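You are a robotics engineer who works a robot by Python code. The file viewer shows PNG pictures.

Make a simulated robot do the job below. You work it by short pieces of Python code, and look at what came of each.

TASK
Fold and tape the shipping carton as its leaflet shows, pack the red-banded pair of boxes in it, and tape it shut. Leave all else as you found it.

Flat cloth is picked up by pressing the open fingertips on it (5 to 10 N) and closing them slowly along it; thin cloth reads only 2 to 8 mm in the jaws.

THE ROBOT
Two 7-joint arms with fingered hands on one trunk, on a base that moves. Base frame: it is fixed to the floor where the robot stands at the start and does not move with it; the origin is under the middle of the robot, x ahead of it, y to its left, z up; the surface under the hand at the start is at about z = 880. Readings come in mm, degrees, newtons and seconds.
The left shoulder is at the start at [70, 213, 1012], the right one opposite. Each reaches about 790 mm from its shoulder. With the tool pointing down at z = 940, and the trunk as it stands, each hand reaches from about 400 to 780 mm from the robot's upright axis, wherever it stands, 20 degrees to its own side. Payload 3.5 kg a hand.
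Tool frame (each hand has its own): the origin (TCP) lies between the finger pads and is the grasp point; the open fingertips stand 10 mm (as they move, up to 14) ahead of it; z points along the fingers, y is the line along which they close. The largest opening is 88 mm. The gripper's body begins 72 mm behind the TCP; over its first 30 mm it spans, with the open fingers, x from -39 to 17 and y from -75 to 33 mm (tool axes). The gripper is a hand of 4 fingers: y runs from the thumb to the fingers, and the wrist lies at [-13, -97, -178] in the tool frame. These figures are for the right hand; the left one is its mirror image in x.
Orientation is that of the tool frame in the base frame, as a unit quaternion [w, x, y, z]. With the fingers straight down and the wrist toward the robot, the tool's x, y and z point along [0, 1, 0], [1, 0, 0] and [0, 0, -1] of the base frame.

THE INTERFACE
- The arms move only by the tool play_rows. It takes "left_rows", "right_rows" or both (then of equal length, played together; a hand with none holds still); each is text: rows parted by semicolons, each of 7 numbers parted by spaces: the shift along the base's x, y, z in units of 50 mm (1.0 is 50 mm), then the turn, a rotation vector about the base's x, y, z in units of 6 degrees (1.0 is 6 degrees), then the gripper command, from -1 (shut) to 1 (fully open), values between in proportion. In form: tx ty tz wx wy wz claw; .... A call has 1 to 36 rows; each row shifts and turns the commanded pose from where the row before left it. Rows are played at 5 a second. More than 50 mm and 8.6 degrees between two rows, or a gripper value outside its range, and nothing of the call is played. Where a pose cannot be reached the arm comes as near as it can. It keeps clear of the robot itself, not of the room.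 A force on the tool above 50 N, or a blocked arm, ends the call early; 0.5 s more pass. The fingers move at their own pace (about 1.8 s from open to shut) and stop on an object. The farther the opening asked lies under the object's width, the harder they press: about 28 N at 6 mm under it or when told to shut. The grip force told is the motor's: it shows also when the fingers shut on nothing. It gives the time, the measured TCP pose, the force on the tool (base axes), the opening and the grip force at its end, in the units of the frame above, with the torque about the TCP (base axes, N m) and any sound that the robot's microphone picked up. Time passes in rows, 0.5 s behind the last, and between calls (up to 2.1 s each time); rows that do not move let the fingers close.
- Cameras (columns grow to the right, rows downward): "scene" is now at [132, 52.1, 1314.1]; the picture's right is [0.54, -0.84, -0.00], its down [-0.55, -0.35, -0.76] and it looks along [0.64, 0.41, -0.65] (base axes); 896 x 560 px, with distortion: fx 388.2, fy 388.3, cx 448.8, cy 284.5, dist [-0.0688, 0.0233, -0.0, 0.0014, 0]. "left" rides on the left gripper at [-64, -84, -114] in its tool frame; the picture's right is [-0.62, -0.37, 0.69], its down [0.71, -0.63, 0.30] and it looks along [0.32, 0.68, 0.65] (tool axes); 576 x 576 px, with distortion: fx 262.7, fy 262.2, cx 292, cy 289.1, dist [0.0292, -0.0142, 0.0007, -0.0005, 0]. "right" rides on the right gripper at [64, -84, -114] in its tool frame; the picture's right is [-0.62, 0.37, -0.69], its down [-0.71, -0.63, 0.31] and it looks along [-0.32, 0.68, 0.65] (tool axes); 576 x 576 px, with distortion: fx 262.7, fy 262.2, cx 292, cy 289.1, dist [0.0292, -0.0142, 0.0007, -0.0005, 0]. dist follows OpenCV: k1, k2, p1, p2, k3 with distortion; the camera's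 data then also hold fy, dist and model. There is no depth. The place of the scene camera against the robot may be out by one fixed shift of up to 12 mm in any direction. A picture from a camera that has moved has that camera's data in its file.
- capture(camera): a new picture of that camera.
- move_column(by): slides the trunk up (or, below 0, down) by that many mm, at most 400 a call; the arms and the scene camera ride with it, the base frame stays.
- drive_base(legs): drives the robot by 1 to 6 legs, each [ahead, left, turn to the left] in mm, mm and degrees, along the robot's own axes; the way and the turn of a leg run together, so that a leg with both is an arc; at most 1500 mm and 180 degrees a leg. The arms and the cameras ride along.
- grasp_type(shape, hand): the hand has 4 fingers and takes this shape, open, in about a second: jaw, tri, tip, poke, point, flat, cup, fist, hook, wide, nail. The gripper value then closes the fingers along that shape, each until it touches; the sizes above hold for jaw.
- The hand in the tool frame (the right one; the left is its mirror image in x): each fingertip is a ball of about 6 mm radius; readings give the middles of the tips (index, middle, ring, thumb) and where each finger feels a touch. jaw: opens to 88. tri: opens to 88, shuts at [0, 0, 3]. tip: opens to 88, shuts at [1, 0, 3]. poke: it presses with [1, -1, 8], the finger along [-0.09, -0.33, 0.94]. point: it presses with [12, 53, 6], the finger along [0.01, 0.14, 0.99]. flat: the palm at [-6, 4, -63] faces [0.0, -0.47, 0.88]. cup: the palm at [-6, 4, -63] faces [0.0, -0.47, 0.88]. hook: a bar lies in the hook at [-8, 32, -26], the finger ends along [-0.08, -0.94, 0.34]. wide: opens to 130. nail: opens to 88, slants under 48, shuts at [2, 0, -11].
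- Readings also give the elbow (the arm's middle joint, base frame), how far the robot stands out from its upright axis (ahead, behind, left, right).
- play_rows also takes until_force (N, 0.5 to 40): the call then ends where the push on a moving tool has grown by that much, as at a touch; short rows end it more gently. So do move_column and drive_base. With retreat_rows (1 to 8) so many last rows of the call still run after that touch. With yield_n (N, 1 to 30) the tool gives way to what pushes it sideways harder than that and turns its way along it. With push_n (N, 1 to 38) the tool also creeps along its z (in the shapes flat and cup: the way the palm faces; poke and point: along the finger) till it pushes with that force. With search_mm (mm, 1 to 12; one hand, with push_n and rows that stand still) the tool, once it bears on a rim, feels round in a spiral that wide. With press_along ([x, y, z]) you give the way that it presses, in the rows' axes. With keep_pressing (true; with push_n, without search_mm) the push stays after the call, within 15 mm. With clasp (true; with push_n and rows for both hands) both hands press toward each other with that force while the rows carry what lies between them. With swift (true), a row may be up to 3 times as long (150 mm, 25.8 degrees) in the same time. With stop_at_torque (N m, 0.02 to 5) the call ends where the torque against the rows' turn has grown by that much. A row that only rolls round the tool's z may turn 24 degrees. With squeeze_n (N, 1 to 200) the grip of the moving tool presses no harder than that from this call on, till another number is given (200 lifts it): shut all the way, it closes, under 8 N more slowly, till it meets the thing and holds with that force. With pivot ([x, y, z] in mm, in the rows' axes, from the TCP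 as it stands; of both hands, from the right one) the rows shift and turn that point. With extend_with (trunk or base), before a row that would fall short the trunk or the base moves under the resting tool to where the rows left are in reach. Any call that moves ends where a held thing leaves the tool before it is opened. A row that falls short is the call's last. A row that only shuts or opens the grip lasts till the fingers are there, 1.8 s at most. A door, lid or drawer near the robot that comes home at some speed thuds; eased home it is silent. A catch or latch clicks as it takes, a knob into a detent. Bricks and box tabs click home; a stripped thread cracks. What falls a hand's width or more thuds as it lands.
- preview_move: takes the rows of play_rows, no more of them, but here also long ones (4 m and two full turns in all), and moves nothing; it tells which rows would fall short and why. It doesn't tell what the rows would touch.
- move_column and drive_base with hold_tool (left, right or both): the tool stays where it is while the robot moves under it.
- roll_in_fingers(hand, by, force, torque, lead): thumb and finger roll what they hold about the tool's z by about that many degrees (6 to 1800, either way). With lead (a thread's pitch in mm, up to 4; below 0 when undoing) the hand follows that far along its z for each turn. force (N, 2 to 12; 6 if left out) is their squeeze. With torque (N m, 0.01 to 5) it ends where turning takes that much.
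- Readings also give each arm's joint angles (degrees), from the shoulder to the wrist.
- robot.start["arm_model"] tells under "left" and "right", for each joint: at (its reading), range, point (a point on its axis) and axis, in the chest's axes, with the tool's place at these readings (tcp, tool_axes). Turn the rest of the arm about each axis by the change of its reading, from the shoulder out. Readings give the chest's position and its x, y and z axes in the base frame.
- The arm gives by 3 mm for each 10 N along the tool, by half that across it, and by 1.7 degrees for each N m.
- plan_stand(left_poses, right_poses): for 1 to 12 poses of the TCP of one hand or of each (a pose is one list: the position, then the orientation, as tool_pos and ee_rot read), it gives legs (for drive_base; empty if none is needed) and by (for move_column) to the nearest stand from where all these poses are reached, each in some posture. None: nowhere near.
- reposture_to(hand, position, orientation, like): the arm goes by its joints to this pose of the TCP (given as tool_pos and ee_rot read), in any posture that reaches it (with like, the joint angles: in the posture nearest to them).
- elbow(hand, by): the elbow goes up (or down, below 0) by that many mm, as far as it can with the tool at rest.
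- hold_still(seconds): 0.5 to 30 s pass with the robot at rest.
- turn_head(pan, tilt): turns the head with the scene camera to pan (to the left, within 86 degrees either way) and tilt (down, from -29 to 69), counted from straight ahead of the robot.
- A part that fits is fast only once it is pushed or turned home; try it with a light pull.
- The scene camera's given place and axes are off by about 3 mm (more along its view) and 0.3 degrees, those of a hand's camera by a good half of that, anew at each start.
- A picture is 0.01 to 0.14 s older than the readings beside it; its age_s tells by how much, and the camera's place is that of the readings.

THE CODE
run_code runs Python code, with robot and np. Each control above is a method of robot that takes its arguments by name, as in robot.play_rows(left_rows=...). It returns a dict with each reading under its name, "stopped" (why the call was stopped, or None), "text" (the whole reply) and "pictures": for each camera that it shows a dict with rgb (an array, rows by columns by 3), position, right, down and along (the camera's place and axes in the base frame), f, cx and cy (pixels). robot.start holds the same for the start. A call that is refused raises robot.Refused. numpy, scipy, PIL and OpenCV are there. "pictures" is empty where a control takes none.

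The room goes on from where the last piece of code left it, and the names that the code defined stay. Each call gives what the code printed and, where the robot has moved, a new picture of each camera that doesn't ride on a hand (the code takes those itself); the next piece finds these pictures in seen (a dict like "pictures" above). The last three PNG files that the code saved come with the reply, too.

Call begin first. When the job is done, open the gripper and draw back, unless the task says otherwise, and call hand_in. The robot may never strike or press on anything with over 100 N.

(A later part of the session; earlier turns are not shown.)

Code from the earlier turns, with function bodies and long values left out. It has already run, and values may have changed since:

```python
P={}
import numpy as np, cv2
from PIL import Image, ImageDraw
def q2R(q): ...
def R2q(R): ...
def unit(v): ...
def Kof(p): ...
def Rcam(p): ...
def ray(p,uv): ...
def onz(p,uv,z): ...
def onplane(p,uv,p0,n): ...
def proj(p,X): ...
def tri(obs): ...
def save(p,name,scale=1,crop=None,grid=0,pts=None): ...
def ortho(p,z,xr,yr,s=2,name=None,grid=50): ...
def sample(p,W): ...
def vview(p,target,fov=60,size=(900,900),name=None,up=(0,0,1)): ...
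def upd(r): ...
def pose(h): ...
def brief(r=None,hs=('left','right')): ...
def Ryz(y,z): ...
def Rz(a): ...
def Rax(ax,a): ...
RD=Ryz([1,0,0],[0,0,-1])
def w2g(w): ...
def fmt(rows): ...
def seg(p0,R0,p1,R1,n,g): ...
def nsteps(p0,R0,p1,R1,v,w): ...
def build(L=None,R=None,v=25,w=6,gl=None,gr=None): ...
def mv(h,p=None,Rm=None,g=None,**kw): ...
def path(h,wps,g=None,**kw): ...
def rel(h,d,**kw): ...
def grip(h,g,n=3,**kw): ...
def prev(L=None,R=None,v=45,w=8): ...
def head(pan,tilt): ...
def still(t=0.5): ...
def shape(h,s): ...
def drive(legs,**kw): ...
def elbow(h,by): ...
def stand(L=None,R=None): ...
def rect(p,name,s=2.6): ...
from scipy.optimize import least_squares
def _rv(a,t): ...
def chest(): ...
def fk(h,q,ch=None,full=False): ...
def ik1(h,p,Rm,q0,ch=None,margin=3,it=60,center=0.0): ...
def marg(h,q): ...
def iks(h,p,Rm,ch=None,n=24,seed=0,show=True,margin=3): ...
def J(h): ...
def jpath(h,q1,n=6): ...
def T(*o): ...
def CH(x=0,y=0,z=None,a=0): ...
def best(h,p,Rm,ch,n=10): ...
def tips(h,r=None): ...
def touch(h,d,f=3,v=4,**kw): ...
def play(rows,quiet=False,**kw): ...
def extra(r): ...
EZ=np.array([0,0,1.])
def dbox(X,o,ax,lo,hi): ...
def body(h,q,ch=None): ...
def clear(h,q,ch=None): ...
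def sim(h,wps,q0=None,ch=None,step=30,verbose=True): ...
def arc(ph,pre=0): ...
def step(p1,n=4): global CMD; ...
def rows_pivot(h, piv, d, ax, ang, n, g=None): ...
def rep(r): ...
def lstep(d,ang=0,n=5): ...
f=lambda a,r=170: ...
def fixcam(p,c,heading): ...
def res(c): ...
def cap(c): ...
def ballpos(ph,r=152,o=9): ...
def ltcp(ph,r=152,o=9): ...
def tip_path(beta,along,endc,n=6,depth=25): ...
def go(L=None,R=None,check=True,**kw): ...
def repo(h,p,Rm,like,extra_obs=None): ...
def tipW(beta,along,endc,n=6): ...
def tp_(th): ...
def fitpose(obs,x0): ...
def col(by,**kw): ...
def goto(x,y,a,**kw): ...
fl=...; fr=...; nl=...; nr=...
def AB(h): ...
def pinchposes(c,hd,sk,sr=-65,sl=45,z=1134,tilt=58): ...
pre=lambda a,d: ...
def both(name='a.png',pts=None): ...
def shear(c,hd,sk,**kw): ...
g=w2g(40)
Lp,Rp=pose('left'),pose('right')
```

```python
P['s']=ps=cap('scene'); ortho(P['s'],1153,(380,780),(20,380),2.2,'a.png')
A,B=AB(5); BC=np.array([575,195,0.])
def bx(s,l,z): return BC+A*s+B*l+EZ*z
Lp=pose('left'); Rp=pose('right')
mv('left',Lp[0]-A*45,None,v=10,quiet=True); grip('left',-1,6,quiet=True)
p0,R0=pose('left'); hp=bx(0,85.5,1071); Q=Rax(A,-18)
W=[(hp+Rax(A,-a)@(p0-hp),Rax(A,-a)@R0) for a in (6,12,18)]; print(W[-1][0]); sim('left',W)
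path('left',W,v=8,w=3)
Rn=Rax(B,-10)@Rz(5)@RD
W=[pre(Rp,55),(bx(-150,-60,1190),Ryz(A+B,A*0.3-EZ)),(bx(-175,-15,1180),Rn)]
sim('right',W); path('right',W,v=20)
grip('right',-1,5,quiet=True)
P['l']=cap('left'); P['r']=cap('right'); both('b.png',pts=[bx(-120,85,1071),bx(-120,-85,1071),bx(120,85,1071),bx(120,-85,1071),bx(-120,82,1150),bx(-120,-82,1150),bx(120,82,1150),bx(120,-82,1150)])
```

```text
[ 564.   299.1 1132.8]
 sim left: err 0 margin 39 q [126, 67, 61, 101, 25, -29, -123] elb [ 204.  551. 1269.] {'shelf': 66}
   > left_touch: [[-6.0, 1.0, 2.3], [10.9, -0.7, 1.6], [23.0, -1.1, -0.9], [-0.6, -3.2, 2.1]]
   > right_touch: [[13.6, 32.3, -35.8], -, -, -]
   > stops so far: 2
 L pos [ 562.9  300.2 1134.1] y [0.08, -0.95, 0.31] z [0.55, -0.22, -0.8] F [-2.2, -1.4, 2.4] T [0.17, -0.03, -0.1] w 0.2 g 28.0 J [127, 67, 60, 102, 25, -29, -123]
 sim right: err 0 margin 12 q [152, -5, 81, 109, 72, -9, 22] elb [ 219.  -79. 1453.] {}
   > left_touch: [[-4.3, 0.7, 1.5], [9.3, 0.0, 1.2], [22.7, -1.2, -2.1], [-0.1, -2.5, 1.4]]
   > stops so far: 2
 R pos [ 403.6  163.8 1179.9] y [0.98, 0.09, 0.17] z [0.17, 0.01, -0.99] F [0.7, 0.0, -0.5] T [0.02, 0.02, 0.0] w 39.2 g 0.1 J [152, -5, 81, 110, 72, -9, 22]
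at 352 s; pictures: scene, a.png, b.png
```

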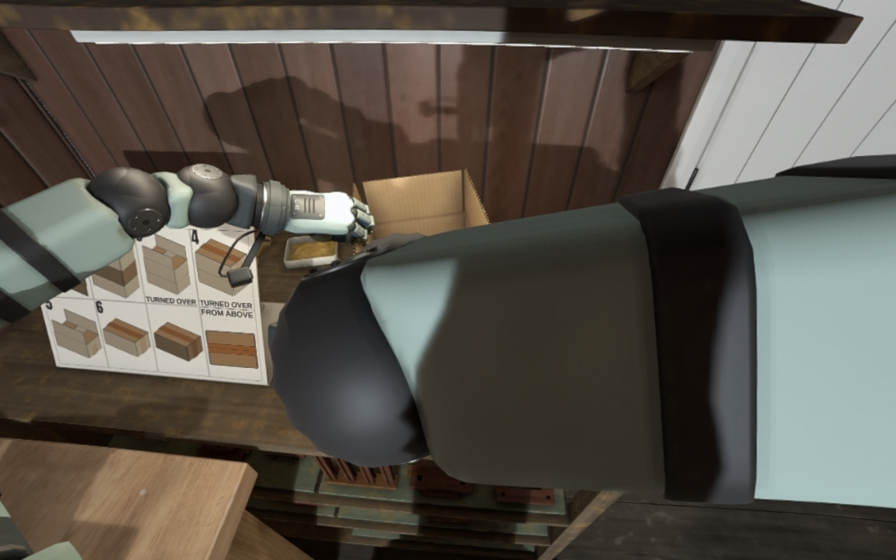

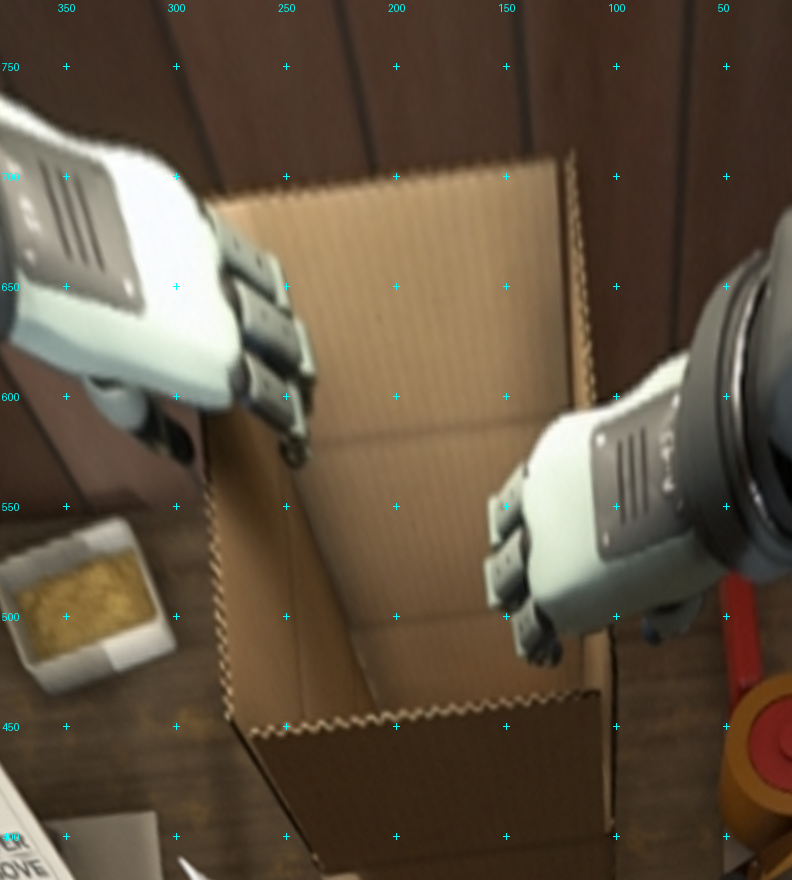

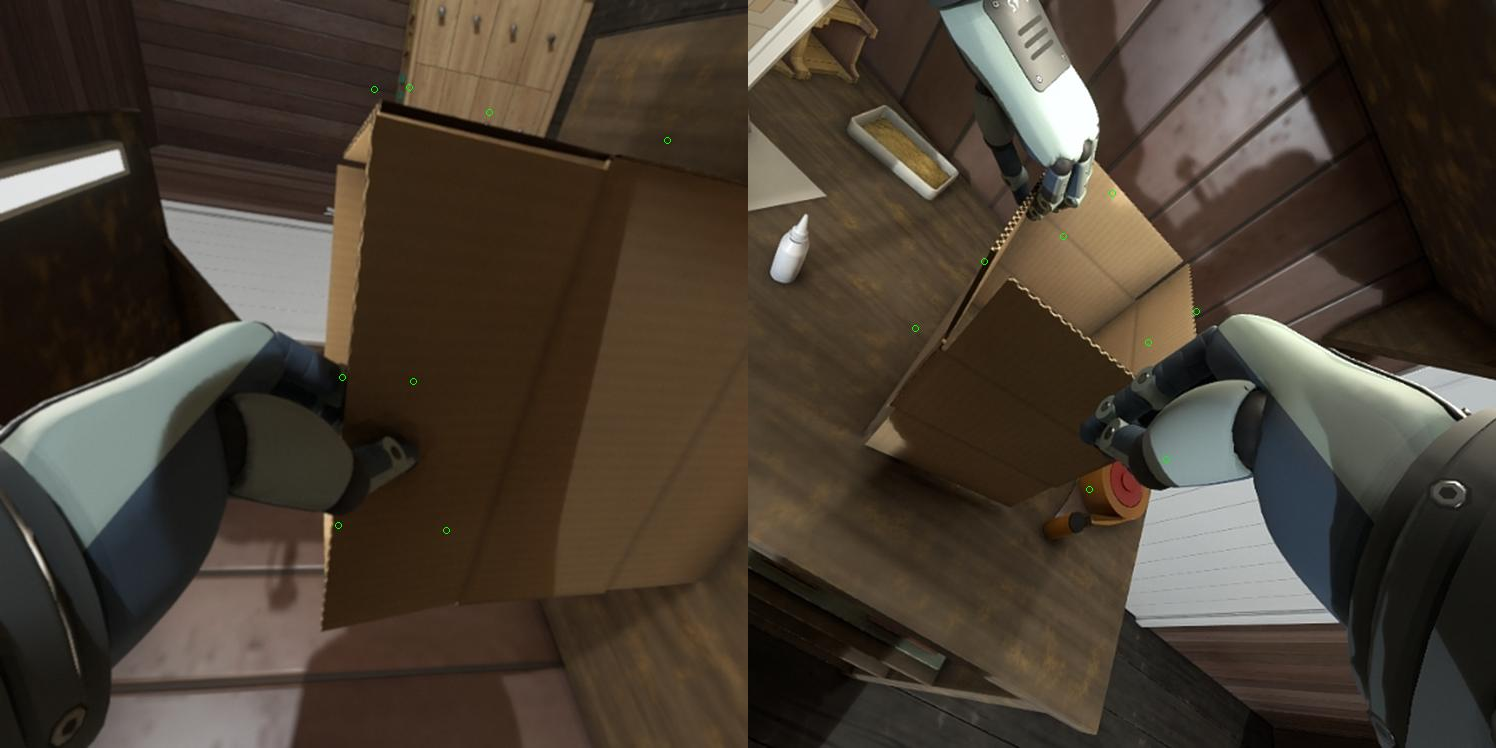

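```python
LL,WW=240.,170.
def cpt(x,name):
    # x: cx,cy,head,skew,roll,pitch,dz ; name: (i,j,z,off_s,off_l)  i: near-1/far+1, j: right-1/left+1
    i,j,z=name[:3]; a=np.array([1.,0,0]); w=np.array([np.sin(np.radians(x[3])),np.cos(np.radians(x[3])),0])
    loc=a*i*LL/2+w*j*WW/2+EZ*(z-880)
    R=Rz(x[2])@Rax([1,0,0],x[4])@Rax([0,1,0],x[5]); return np.array([x[0],x[1],880+x[6]])+R@loc
def fitbox(obs,x0,wt=(3,3,3)):
    def res(x): return np.r_[np.concatenate([proj(p,cpt(x,m))-np.array(uv) for p,m,uv in obs]),x[4]/wt[0],x[5]/wt[1],x[6]/wt[2]]
    o=least_squares(res,np.array(x0,float),loss='soft_l1',f_scale=2); print('box',np.round(o.x,1),'res',np.round(o.fun[:-3]).astype(int).tolist()); return o.x
pr,pl=P['r'],P['l']; k=1.3
U=lambda u,v:((u-748)/k,v/k); V=lambda u,v:(u/k,v/k)
print('near-left hinge',tri([(pr,U(946,346)),(pl,V(612,160))]),'near flap TL',tri([(pr,U(1009,280)),(pl,V(381,103))]))
print('bottom',onz(pr,U(866,440),880),onz(pr,U(1008,505),883))
ps=cap('scene')
print('far flap TR',tri([(pr,U(1184,262)),(ps,(461,171))]),'far R hinge',tri([(pr,U(1135,299)),(ps,(463,213))]))
obs=[(pr,(-1,1,1070),U(946,346)),(pl,(-1,1,1070),V(612,160)),(pl,(1,1,1070),V(458,603)),(pr,(1,-1,1070),U(1135,299)),(ps,(1,-1,1070),(463,213)),(pr,(-1,1,965),U(892,404)),(pl,(1,1,965),V(606,592))]
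BX=fitbox(obs,[590,210,10,0,0,0,0])
```

```text
near-left hinge (array([ 457.1,  250.1, 1070.7]), [0.7, 0.7]) near flap TL (array([ 452.9,  251.5, 1154. ]), [2.3, 2.3])
bottom [461.6 239.  880. ] [511.1  80.4 883. ]
far flap TR (array([ 721.8,  179. , 1164.6]), [0.7, 0.7]) far R hinge (array([ 728. ,  174.8, 1080.1]), [1.6, 1.6])
box [598.  206.1  21.    3.8  -2.   -0.3   5. ] res [1, -1, 0, -1, 2, -1, 0, 1, 0, -1, 0, 0, 0, 2]
at 352 s; pictures: none, as the robot has not moved
```

```python
mv('right',bx(-165,-50,1185),Rax(B,-10)@Rz(42)@RD,quiet=True)
Lp,_=pinchposes((575,195),5,0,sl=0)
mv('left',Lp[0],Lp[1],v=6,w=2,quiet=True)
grip('left',w2g(30),4,quiet=True)
t=np.radians(25); RLh=Ryz(-B*np.cos(t)+EZ*np.sin(t),-EZ*np.cos(t)-B*np.sin(t))
W=[(Lp[0]+EZ*4+B*2,RLh)]; sim('left',W); path('left',W,w=4,quiet=True)
grip('left',-1,5)
P['l']=cap('left'); P['r']=cap('right'); P['s']=cap('scene')
def boxpts(x): return [cpt(x,(i,j,z)) for i in (-1,1) for j in (-1,1) for z in (965,1070,1153)]
both('b.png',pts=boxpts([575,195,5,0,0,0,0]))
```

```text
sim left: err 0 margin 39 q [116, 48, 63, 68, 30, -68, -111] elb [ 282.  490. 1282.] {'shelf': 36}
   > left_mean force: [0.09, 0.18, 0.04]
   > left_touch: [[-5.3, 4.3, 2.2], [6.7, 1.0, 1.5], [22.6, -2.4, -2.4], [-1.3, -0.2, 1.8]]
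   > right_mean force: [0.0, -0.14, -0.04]
   > stops so far: 2
 L pos [ 566.8  281.7 1136. ] y [0.08, -0.9, 0.42] z [0.04, -0.42, -0.91] F [0.9, 0.3, 0.0] T [0.1, 0.02, 0.0] w 1.2 g 27.9 J [116, 49, 64, 70, 32, -66, -112]
at 364 s; pictures: scene, b.png
```

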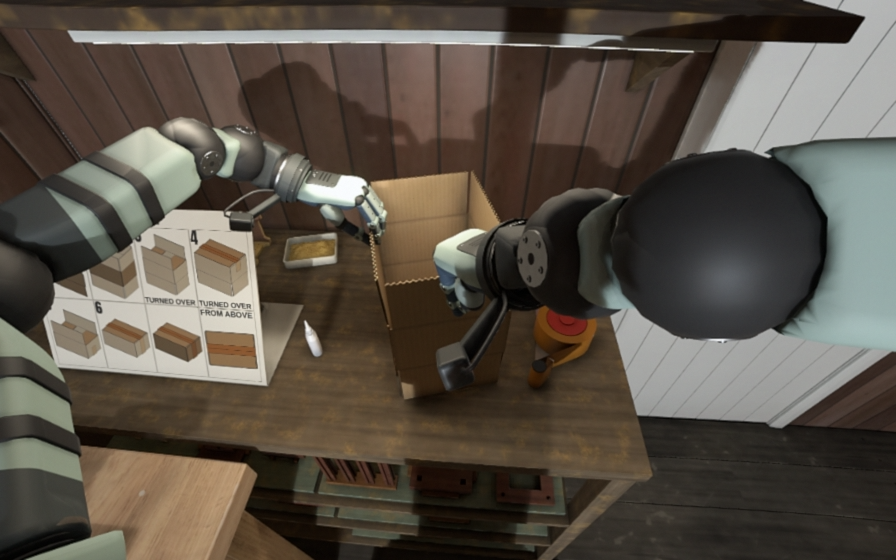

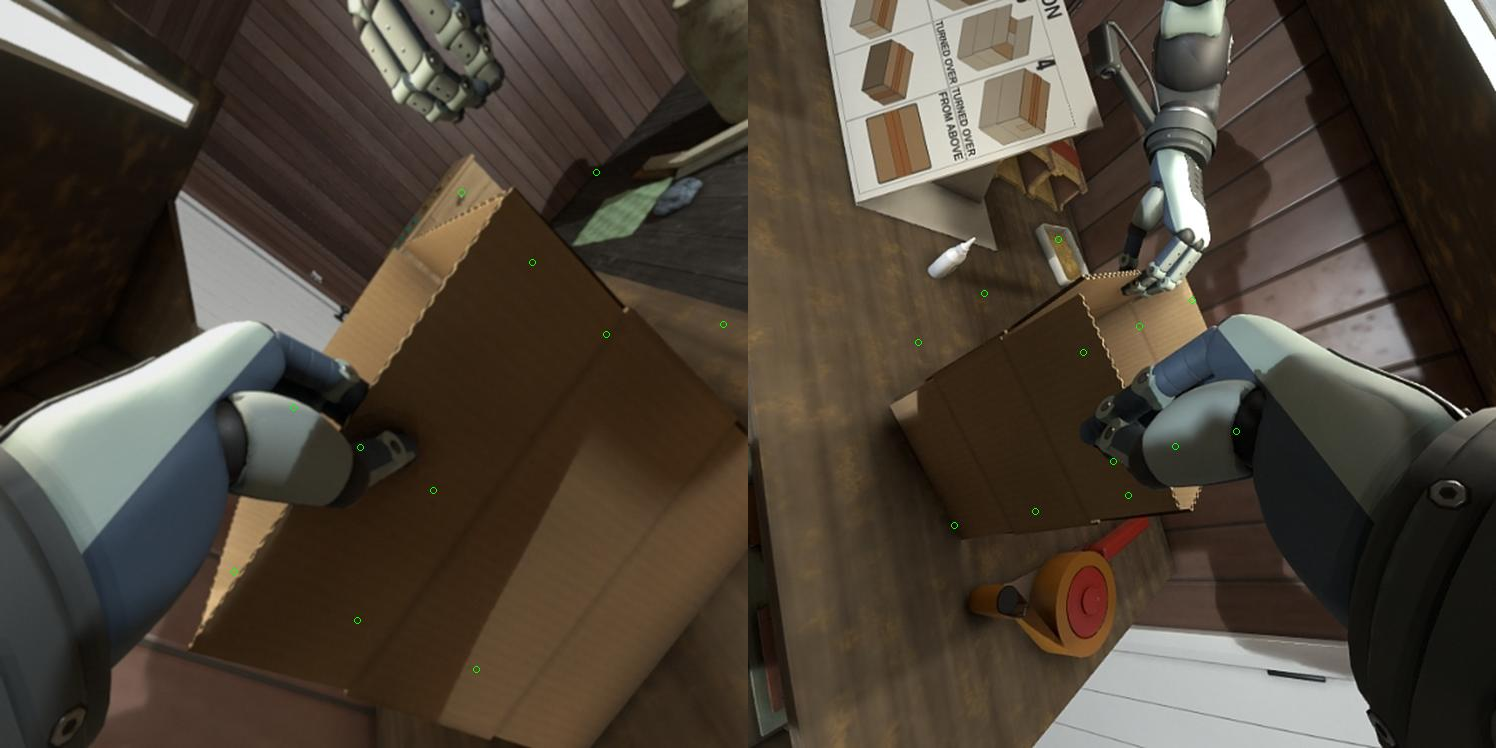

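```python
pr,pl=P['r'],P['l']
obs=[(pr,(-1,1,1070),U(1004,334)),(pl,(-1,1,1070),V(627,310)),(pl,(1,1,1070),V(346,691)),(pr,(-1,-1,1070),U(1096,522)),(pl,(1,1,965),V(494,738)),(pl,(-1,1,965),V(738,424)),(pr,(-1,1,965),U(927,381)),(P['s'],(1,-1,1070),(469,213))]
BX=fitbox(obs,[590,210,10,0,0,0,0])
p0,R0=pose('left'); c=np.array([BX[0],BX[1],0]); Q=Rz(5-BX[2]-2); tgt=BC+Q@(p0*[1,1,0]-c)+EZ*p0[2]; print(tgt)
mv('right',bx(-185,-70,1190),None,quiet=True)
mv('left',tgt,Q@R0,v=5,w=2,hold=2)
P['l']=cap('left'); P['r']=cap('right'); P['s']=cap('scene')
both('b.png',pts=boxpts([575,195,5,0,0,0,0]))
```

```text
box [600.7 203.7  22.4   1.    1.3   0.2   1.8] res [3, 1, 3, 1, 4, -1, 0, 0, -1, 1, 0, -4, 8, -5, -1, 0]
[ 568.9  279.8 1136. ]
   > left_mean force: [-0.48, -0.21, -0.01]
   > left_touch: [[-4.5, 4.6, 1.9], [6.6, 1.1, 0.5], [22.1, -2.8, -1.7], [-0.1, -1.5, 2.2]]
   > right_mean force: [0.08, 0.08, 0.15]
   > stops so far: 2
 L pos [ 569.   280.1 1134.6] y [-0.22, -0.88, 0.42] z [-0.1, -0.41, -0.91] F [0.5, -0.6, -0.8] T [0.1, -0.01, -0.01] w 1.5 g 28.0 J [113, 33, 52, 48, 21, -94, -118]
at 368 s; pictures: scene, b.png
```

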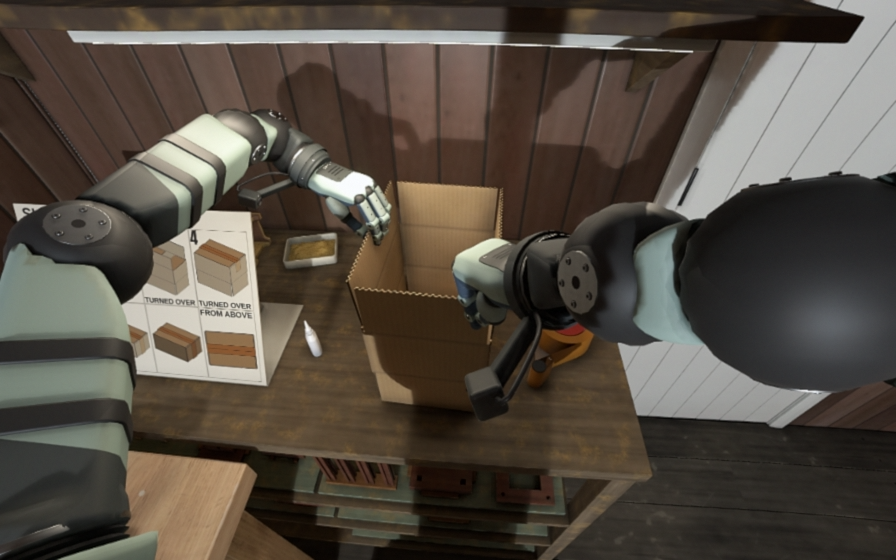

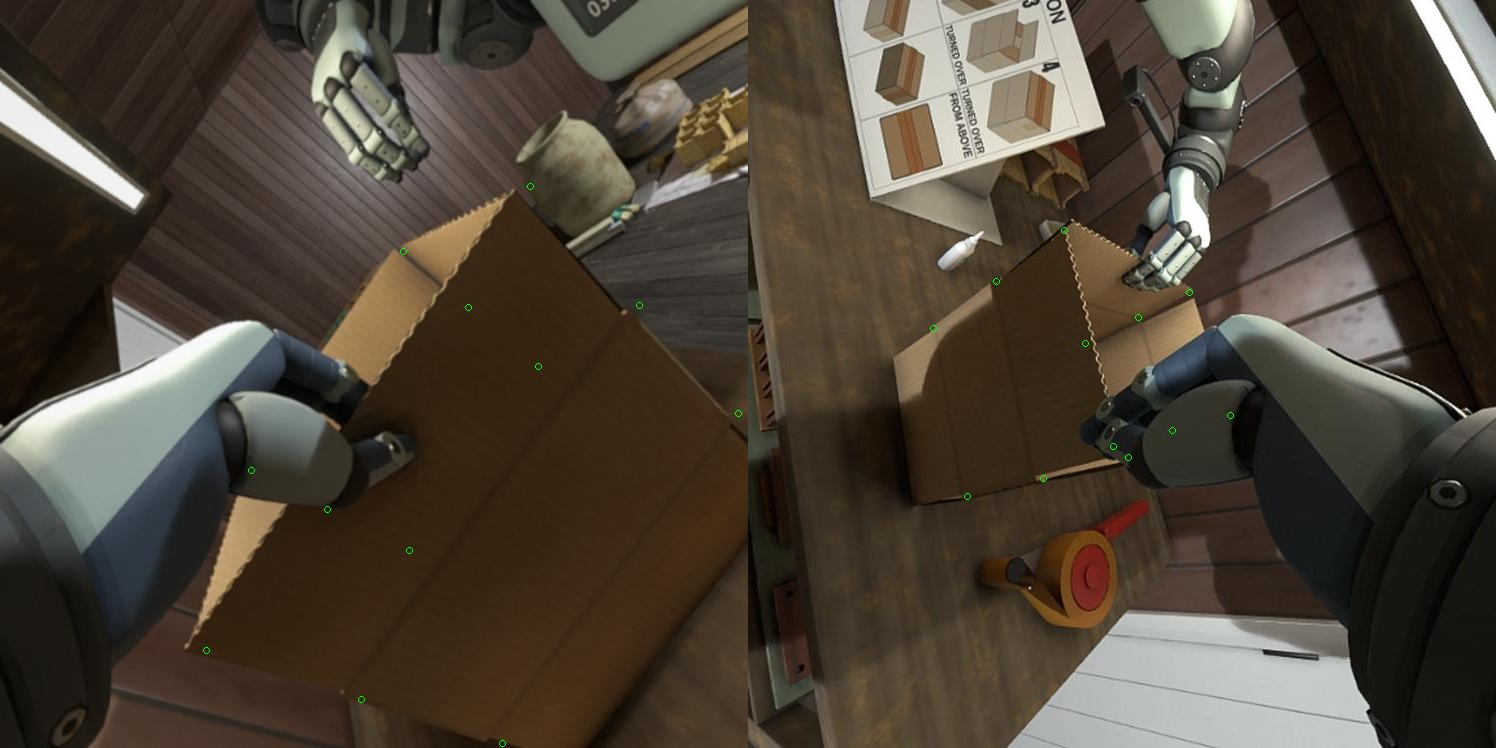

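```python
def flap_arc(side,al,rho=62,o=13,l=0,zh=1068):
    # side -1: near flap, +1: far flap
    a=np.radians(al); return bx(side*120-side*(rho*np.sin(a)-o*np.cos(a)),l,zh+rho*np.cos(a)+o*np.sin(a))
Rf=Rax(B,-8)@Rz(42)@RD
W=[(flap_arc(-1,0,65,50),Rf)]+[(flap_arc(-1,a),Rf) for a in (10,30,50,70,90)]
sim('right',W+[(flap_arc(-1,112),Rf)])
path('right',W[:1],v=15,quiet=True)
r=path('right',W[1:],v=8,until_force=5)
P['r']=cap('right'); P['l']=cap('left'); both('b.png')
```

```text
sim right: err 0 margin 21 q [121, 2, 68, 94, 43, 8, -37] elb [ 337. -122. 1343.] {}
   > left_touch: [[-6.9, 5.8, 2.0], [9.6, -1.2, 0.6], [20.5, -3.8, -2.1], [-0.1, -2.0, 3.5]]
   > right_touch: [-, [-8.4, 33.1, -21.7], -, -]
   > stops so far: 2
   > stopped in row 12 (right hand): the force on the tool changed by as much as was asked; the commanded pose now lies on the row's line, as far along as the tool got
 R pos [ 482.   187.7 1123.8] y [0.73, 0.67, 0.11] z [0.14, 0.01, -0.99] F [-2.6, -1.0, 1.2] T [0.0, -0.07, 0.02] w 0.0 g 27.7 J [134, 4, 70, 101, 45, 0, -28]
  STOPPED: stopped in row 12 (right hand): the force on the tool changed by as much as was asked; the commanded pose now lies on the row's line, as far along as the tool got
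at 374 s; pictures: scene, b.png
```

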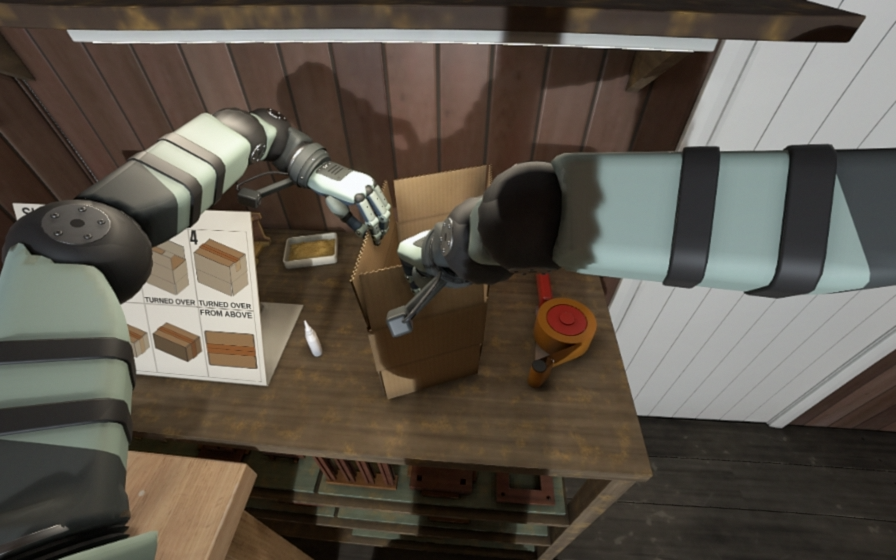

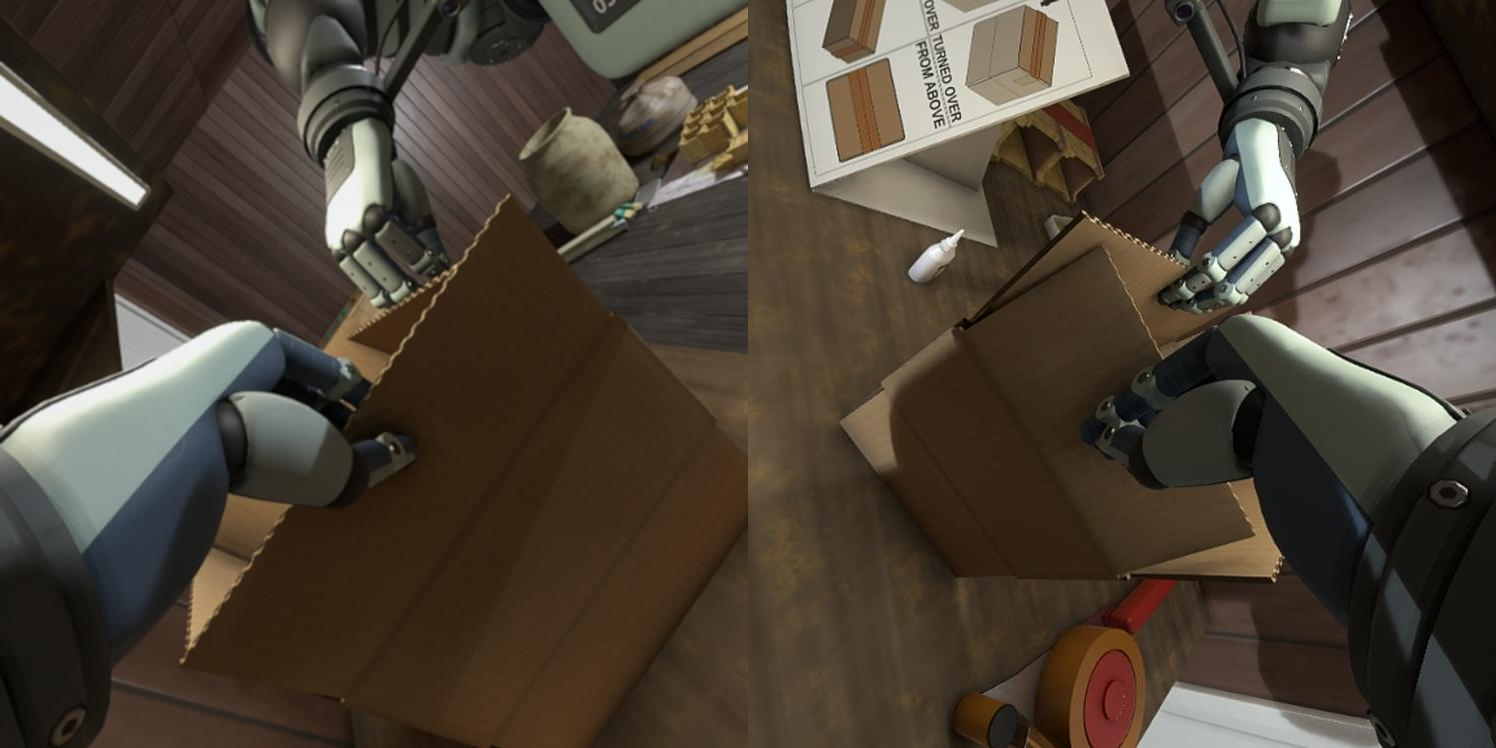

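```python
path('right',[(flap_arc(-1,5,65,25),Rf),(flap_arc(-1,0,68,55),Rf)],v=8,quiet=True)
grip('left',w2g(36),4,quiet=True)
p0,R0=pose('left'); 
W=[(p0-R0[:,2]*25+EZ*8,R0),(p0+EZ*42+B*20,R0)]; sim('left',W)
P['r']=cap('right'); P['l']=cap('left'); both('b.png',pts=boxpts([575,195,5,0,0,0,0]))
P['s']=cap('scene'); ortho(P['s'],1153,(380,780),(20,380),2.2,'a.png')
```

```text
sim left: err 0 margin 13 q [115, 32, 52, 40, 14, -102, -109] elb [ 326.  427. 1291.] {'shelf': 41}
at 379 s; pictures: scene, b.png, a.png
```

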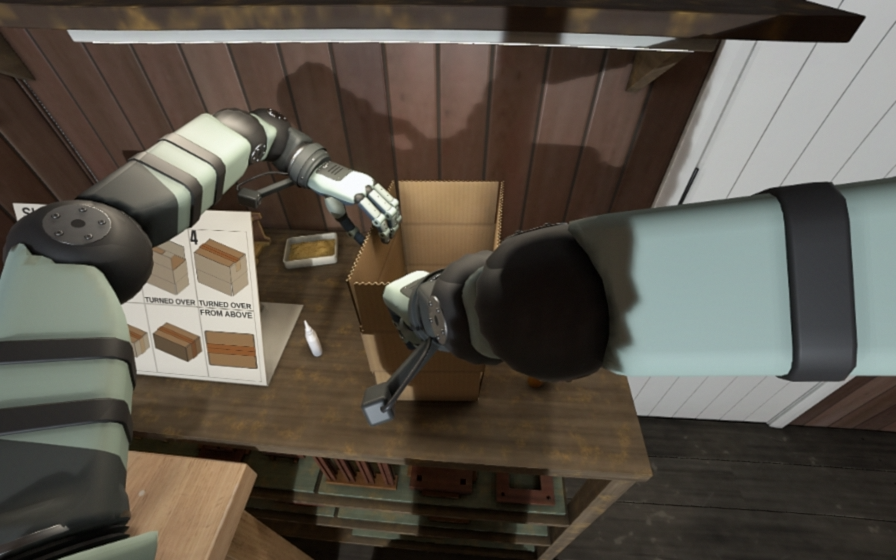

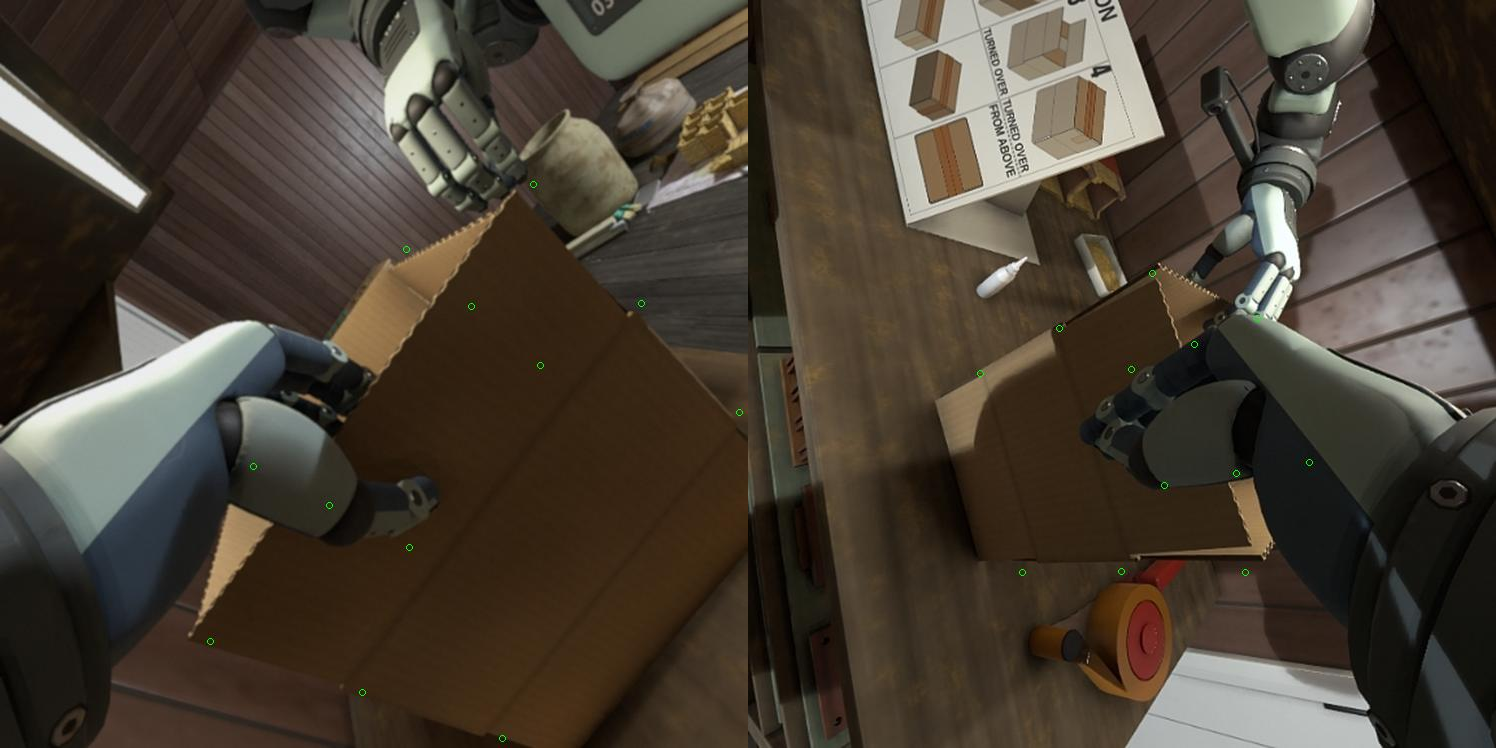

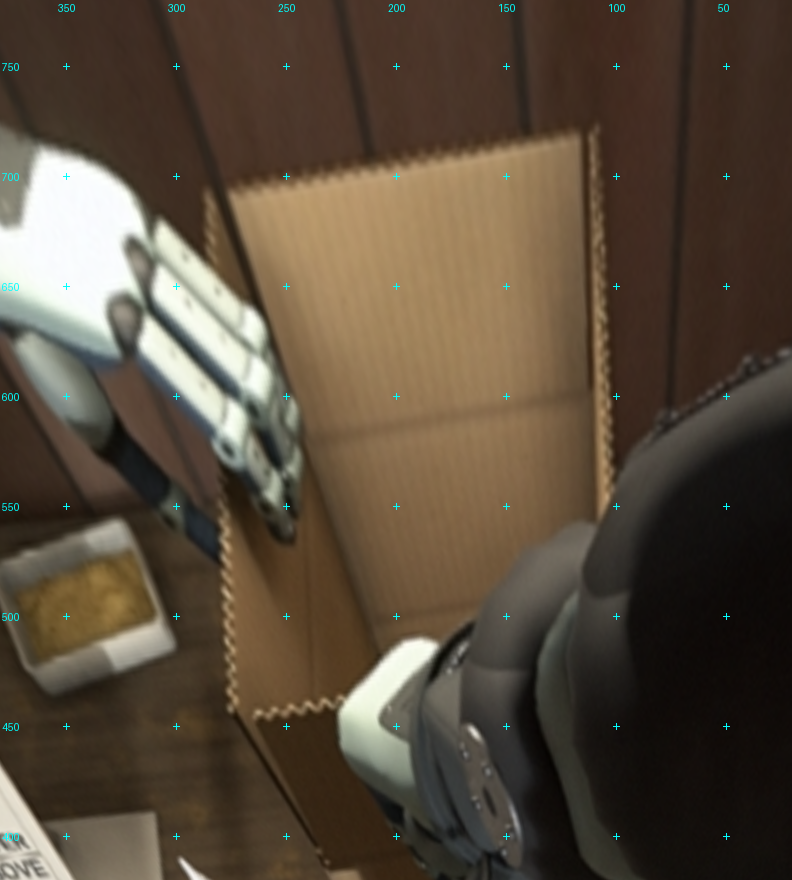

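```python
grip('left',-1,5,quiet=True); A,B=AB(2.6)
rel('left',A*19,v=5,quiet=True); grip('left',w2g(36),4,quiet=True)
p0,R0=pose('left')
path('left',[(p0-R0[:,2]*25+EZ*8,R0),(p0+EZ*42+B*20,R0)],v=12,quiet=True)
mv('right',bx(-190,-110,1170),Rf,quiet=True)
P['r']=cap('right'); P['l']=cap('left'); 
P['s']=cap('scene'); ortho(P['s'],1153,(380,780),(20,380),2.2,'a.png'); both('b.png')
```

```text
at 389 s; pictures: scene, a.png, b.png
```

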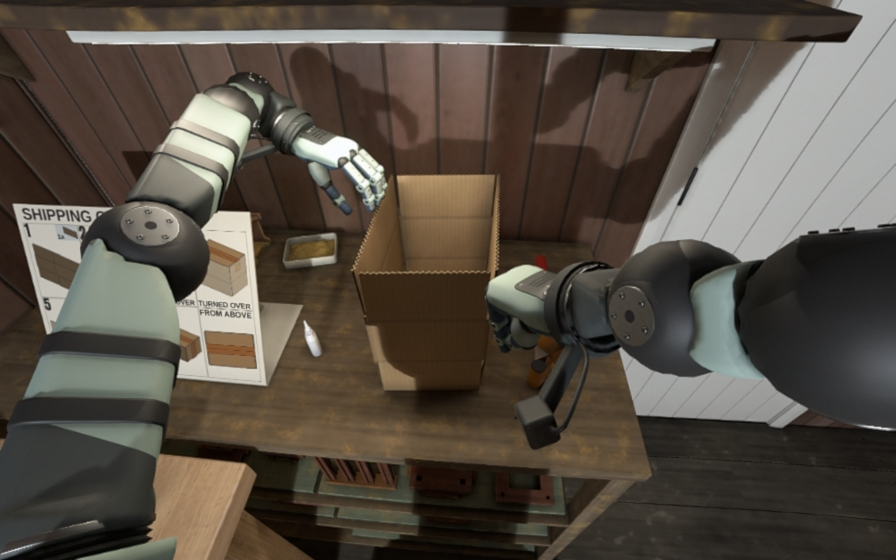

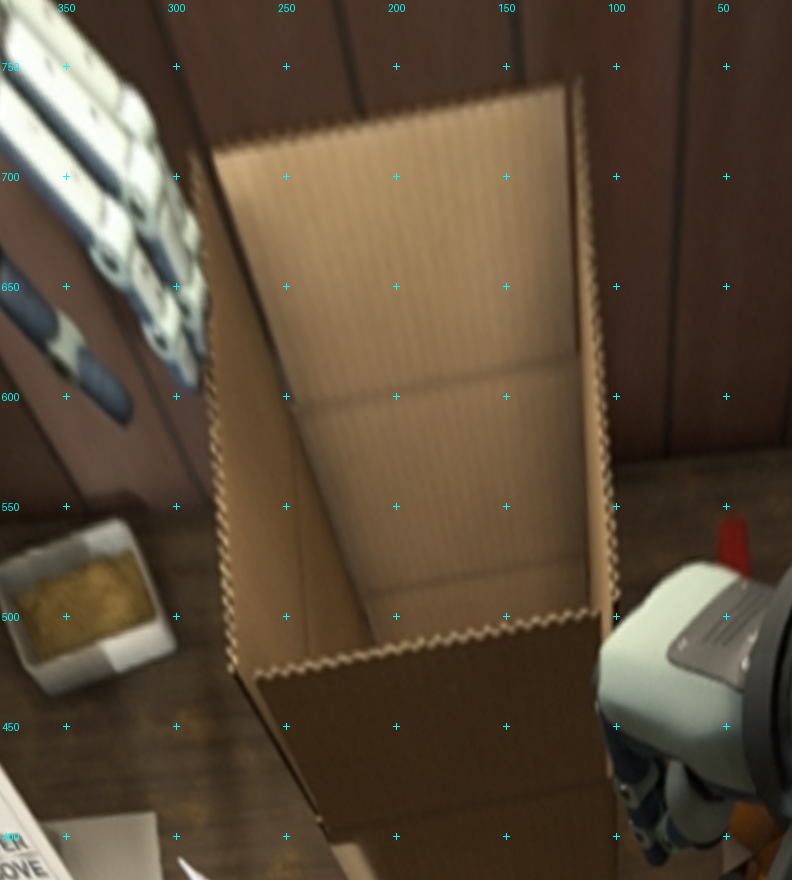

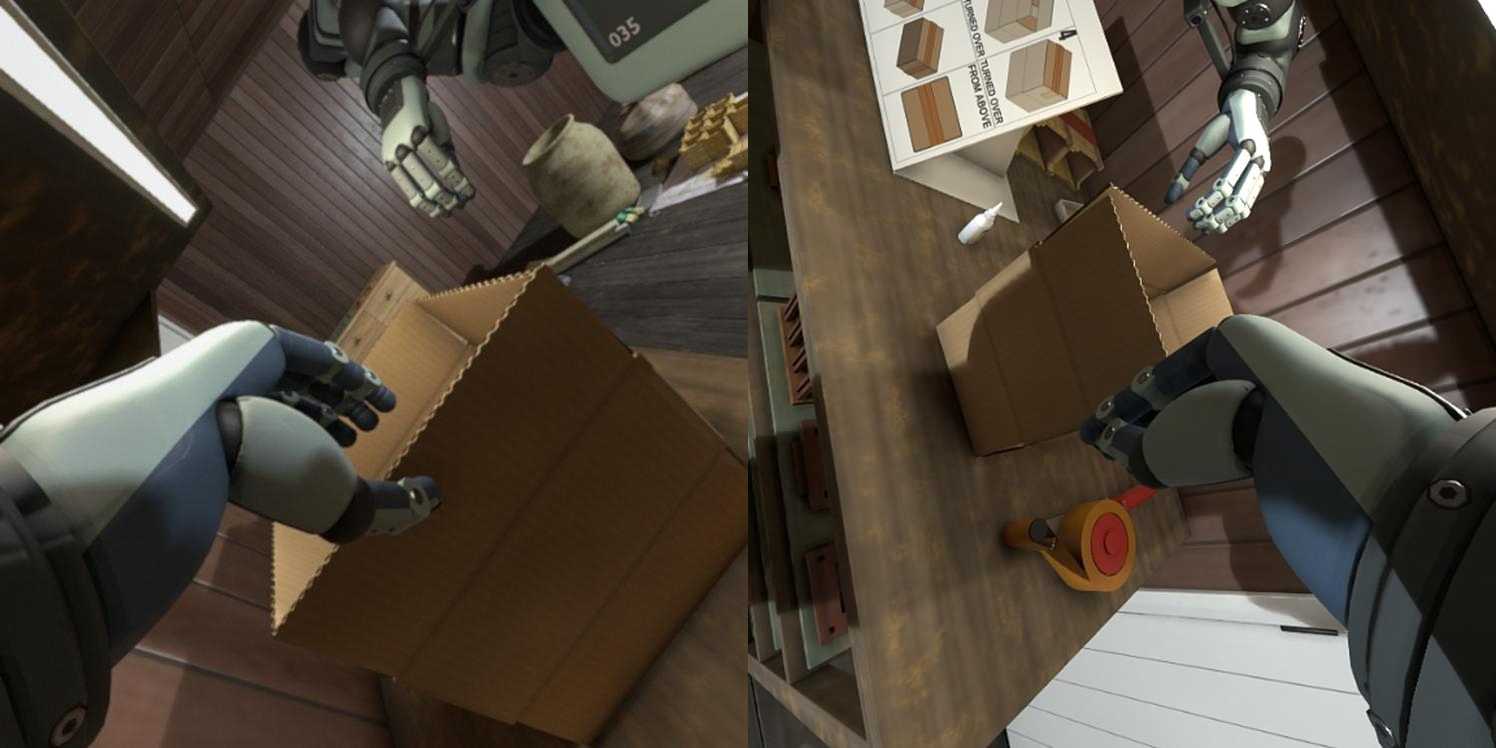

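```python
_pp=pinchposes
def pinchposes(c,hd,sk,sr=-55,sl=0,z=1134,tilt=55): return _pp(c,hd,sk,sr,sl,z,tilt)
Lp,Rp=pinchposes((609,196),4.2,-6.3)
g=w2g(46)
go(L=[pre(Lp,55)],R=[(pose('right')[0]+EZ*12,Rp[1]),pre(Rp,55)],gl=g,gr=g,v=20,quiet=True)
go(L=Lp,R=Rp,v=10,until_force=4,quiet=True)
r=play({'left':[[0]*6+[-1]]*6,'right':[[0]*6+[-1]]*6})
shear((590,195),5,4); shear((575,195),5,16)
P['s']=cap('scene'); ortho(P['s'],1153,(380,780),(20,380),1.6,'a.png')
shear((575,195),5,8); shear((575,195),5,0)
g=w2g(40); r=play({'left':[[0]*6+[g]]*5,'right':[[0]*6+[g]]*5},quiet=True)
P['s']=cap('scene'); ortho(P['s'],1153,(380,780),(20,380),2.2,'b.png')
```

```text
Traceback (most recent call last):
  File "code78", line 6, in <module>
    go(L=[pre(Lp,55)],R=[(pose('right')[0]+EZ*12,Rp[1]),pre(Rp,55)],gl=g,gr=g,v=20,quiet=True)
    ~~^^^^^^^^^^^^^^^^^^^^^^^^^^^^^^^^^^^^^^^^^^^^^^^^^^^^^^^^^^^^^^^^^^^^^^^^^^^^^^^^^^^^^^^^
  File "code51", line 13, in go
    if bad: raise RuntimeError(f'{h} clearance {bad}')
            ^^^^^^^^^^^^^^^^^^^^^^^^^^^^^^^^^^^^^^^^^^
RuntimeError: left clearance {'shelf': 1}
at 389 s; pictures: none, as the robot has not moved
```

```python
def pinchposes(c,hd,sk,sr=-55,sl=-35,z=1136,tilt=50): return _pp(c,hd,sk,sr,sl,z,tilt)
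Lp,Rp=pinchposes((609,196),4.2,-6.3)
p0,R0=pose('left'); W=[(p0+np.array([-50,10,0]),Rz(18)@R0),pre(Lp,55)]
sim('left',W)
g=w2g(46)
go(L=W,R=[(pose('right')[0]+EZ*12,Rp[1]),pre(Rp,55)],gl=g,gr=g,v=20,quiet=True)
go(L=Lp,R=Rp,v=10,until_force=4,quiet=True)
r=play({'left':[[0]*6+[-1]]*6,'right':[[0]*6+[-1]]*6})
shear((590,195),5,4); shear((575,195),5,16)
P['s']=cap('scene'); ortho(P['s'],1153,(380,780),(20,380),1.6,'a.png')
shear((575,195),5,8); shear((575,195),5,0)
g=w2g(40); r=play({'left':[[0]*6+[g]]*5,'right':[[0]*6+[g]]*5},quiet=True)
P['s']=cap('scene'); ortho(P['s'],1153,(380,780),(20,380),2.2,'b.png')
```

```text
sim left: err 0 margin 20 q [145, 61, 56, 114, 40, -18, -122] elb [ 188.  536. 1323.] {'shelf': 24}
   > left_mean force: [-0.08, 0.15, 0.15]
   > left_touch: [[-4.7, 1.1, 2.7], [9.6, 0.6, 3.8], [23.8, 0.2, 0.9], [-0.4, -3.2, 1.6]]
   > right_mean force: [-0.01, -0.22, -0.03]
   > right_touch: [[4.8, 1.4, 3.3], [-9.3, 0.2, 2.9], [-23.5, -0.7, 0.8], [0.1, -3.0, 3.1]]
   > stops so far: 2
 L pos [ 559.1  278.1 1137.7] y [0.07, -1.0, -0.01] z [0.64, 0.05, -0.77] F [0.1, 0.6, 0.1] T [0.05, -0.02, -0.08] w 0.0 g 27.9 J [142, 56, 48, 110, 30, -16, -124]
 R pos [ 569.8  104.5 1135.3] y [-0.08, 1.0, -0.0] z [0.64, 0.05, -0.77] F [-0.4, -0.3, -0.1] T [-0.07, -0.03, 0.12] w 0.1 g 27.9 J [125, 24, 66, 99, 28, -6, -111]
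4 L [-0.1  1.9  0.3] [0.09, -0.02, -0.1] R [-0.1 -2.1  0.1] [-0.14, -0.03, 0.07]
16 L [-0.9  1.5  2.5] [0.14, 0.0, -0.15] R [ 0.8 -1.4  1.5] [-0.07, 0.0, 0.09]
8 L [1.8 1.2 2.8] [0.11, 0.01, -0.15] R [-0.1 -1.3  0.2] [-0.13, 0.0, 0.14]
0 L [2.1 1.6 4.7] [0.13, -0.02, -0.09] R [-0.  -1.6  0. ] [-0.17, -0.01, 0.15]
at 409 s; pictures: scene, a.png, b.png
```

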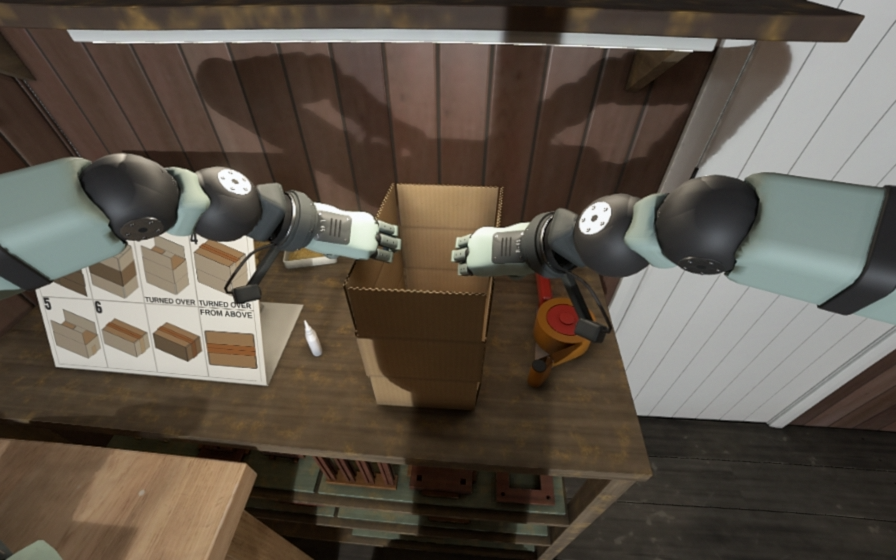

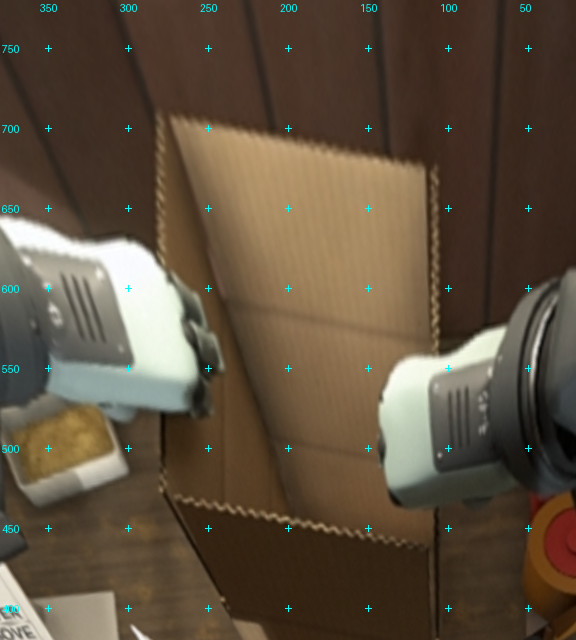

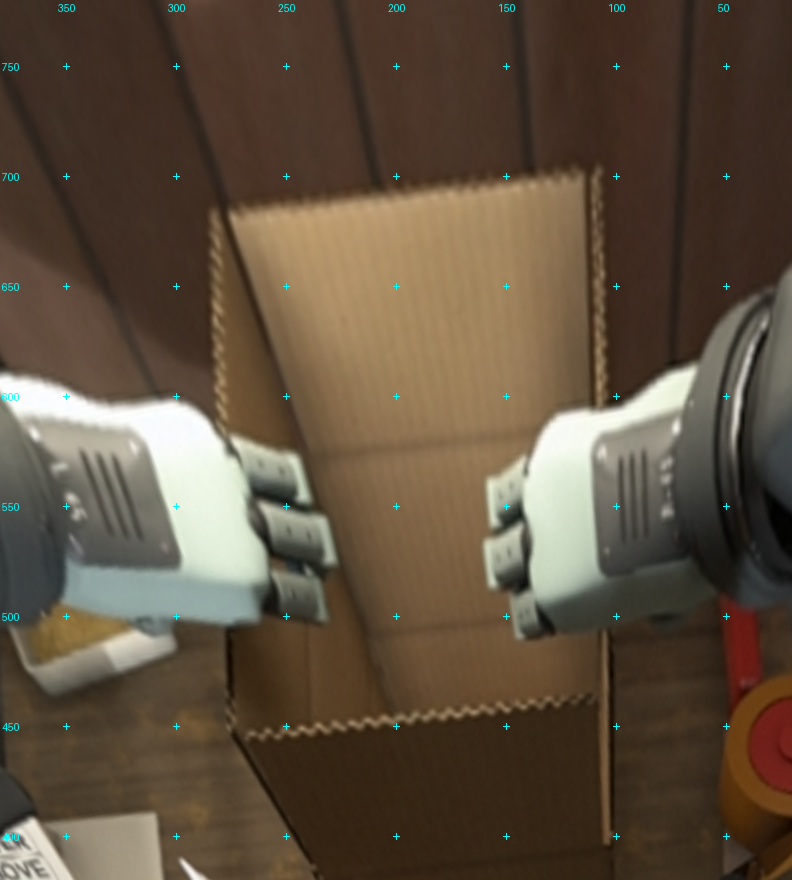

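```python
r=play({'left':[[0]*6+[-1]]*6,'right':[[0]*6+[-1]]*6},quiet=True)
_z=1138
def pinchposes(c,hd,sk,sr=-55,sl=-35,z=1137,tilt=50): return _pp(c,hd,sk,sr,sl,z,tilt)
shear((575,195),7,10); shear((575,195),9,23)
P['s']=cap('scene'); ortho(P['s'],1153,(380,780),(20,380),1.6,'a.png')
shear((575,195),7,12); shear((575,195),7,4)
g=w2g(40); r=play({'left':[[0]*6+[g]]*5,'right':[[0]*6+[g]]*5},quiet=True)
P['s']=cap('scene'); ortho(P['s'],1153,(380,780),(20,380),2.2,'b.png')
```

```text
10 L [-0.6  1.6  0.2] [0.1, -0.01, -0.14] R [-0.6 -1.4  0.2] [-0.06, 0.0, 0.06]
23 L [-1.1  1.   2.3] [0.13, -0.06, -0.21] R [ 0.2 -0.4  0.3] [-0.09, 0.07, 0.07]
12 L [-0.   1.1  0. ] [0.09, -0.01, -0.16] R [-0.2 -0.9 -0. ] [-0.07, 0.01, 0.12]
4 L [ 0.5  0.6 -0.2] [0.08, 0.01, -0.12] R [-0.1 -0.7  0.2] [-0.07, -0.02, 0.09]
at 420 s; pictures: scene, a.png, b.png
```

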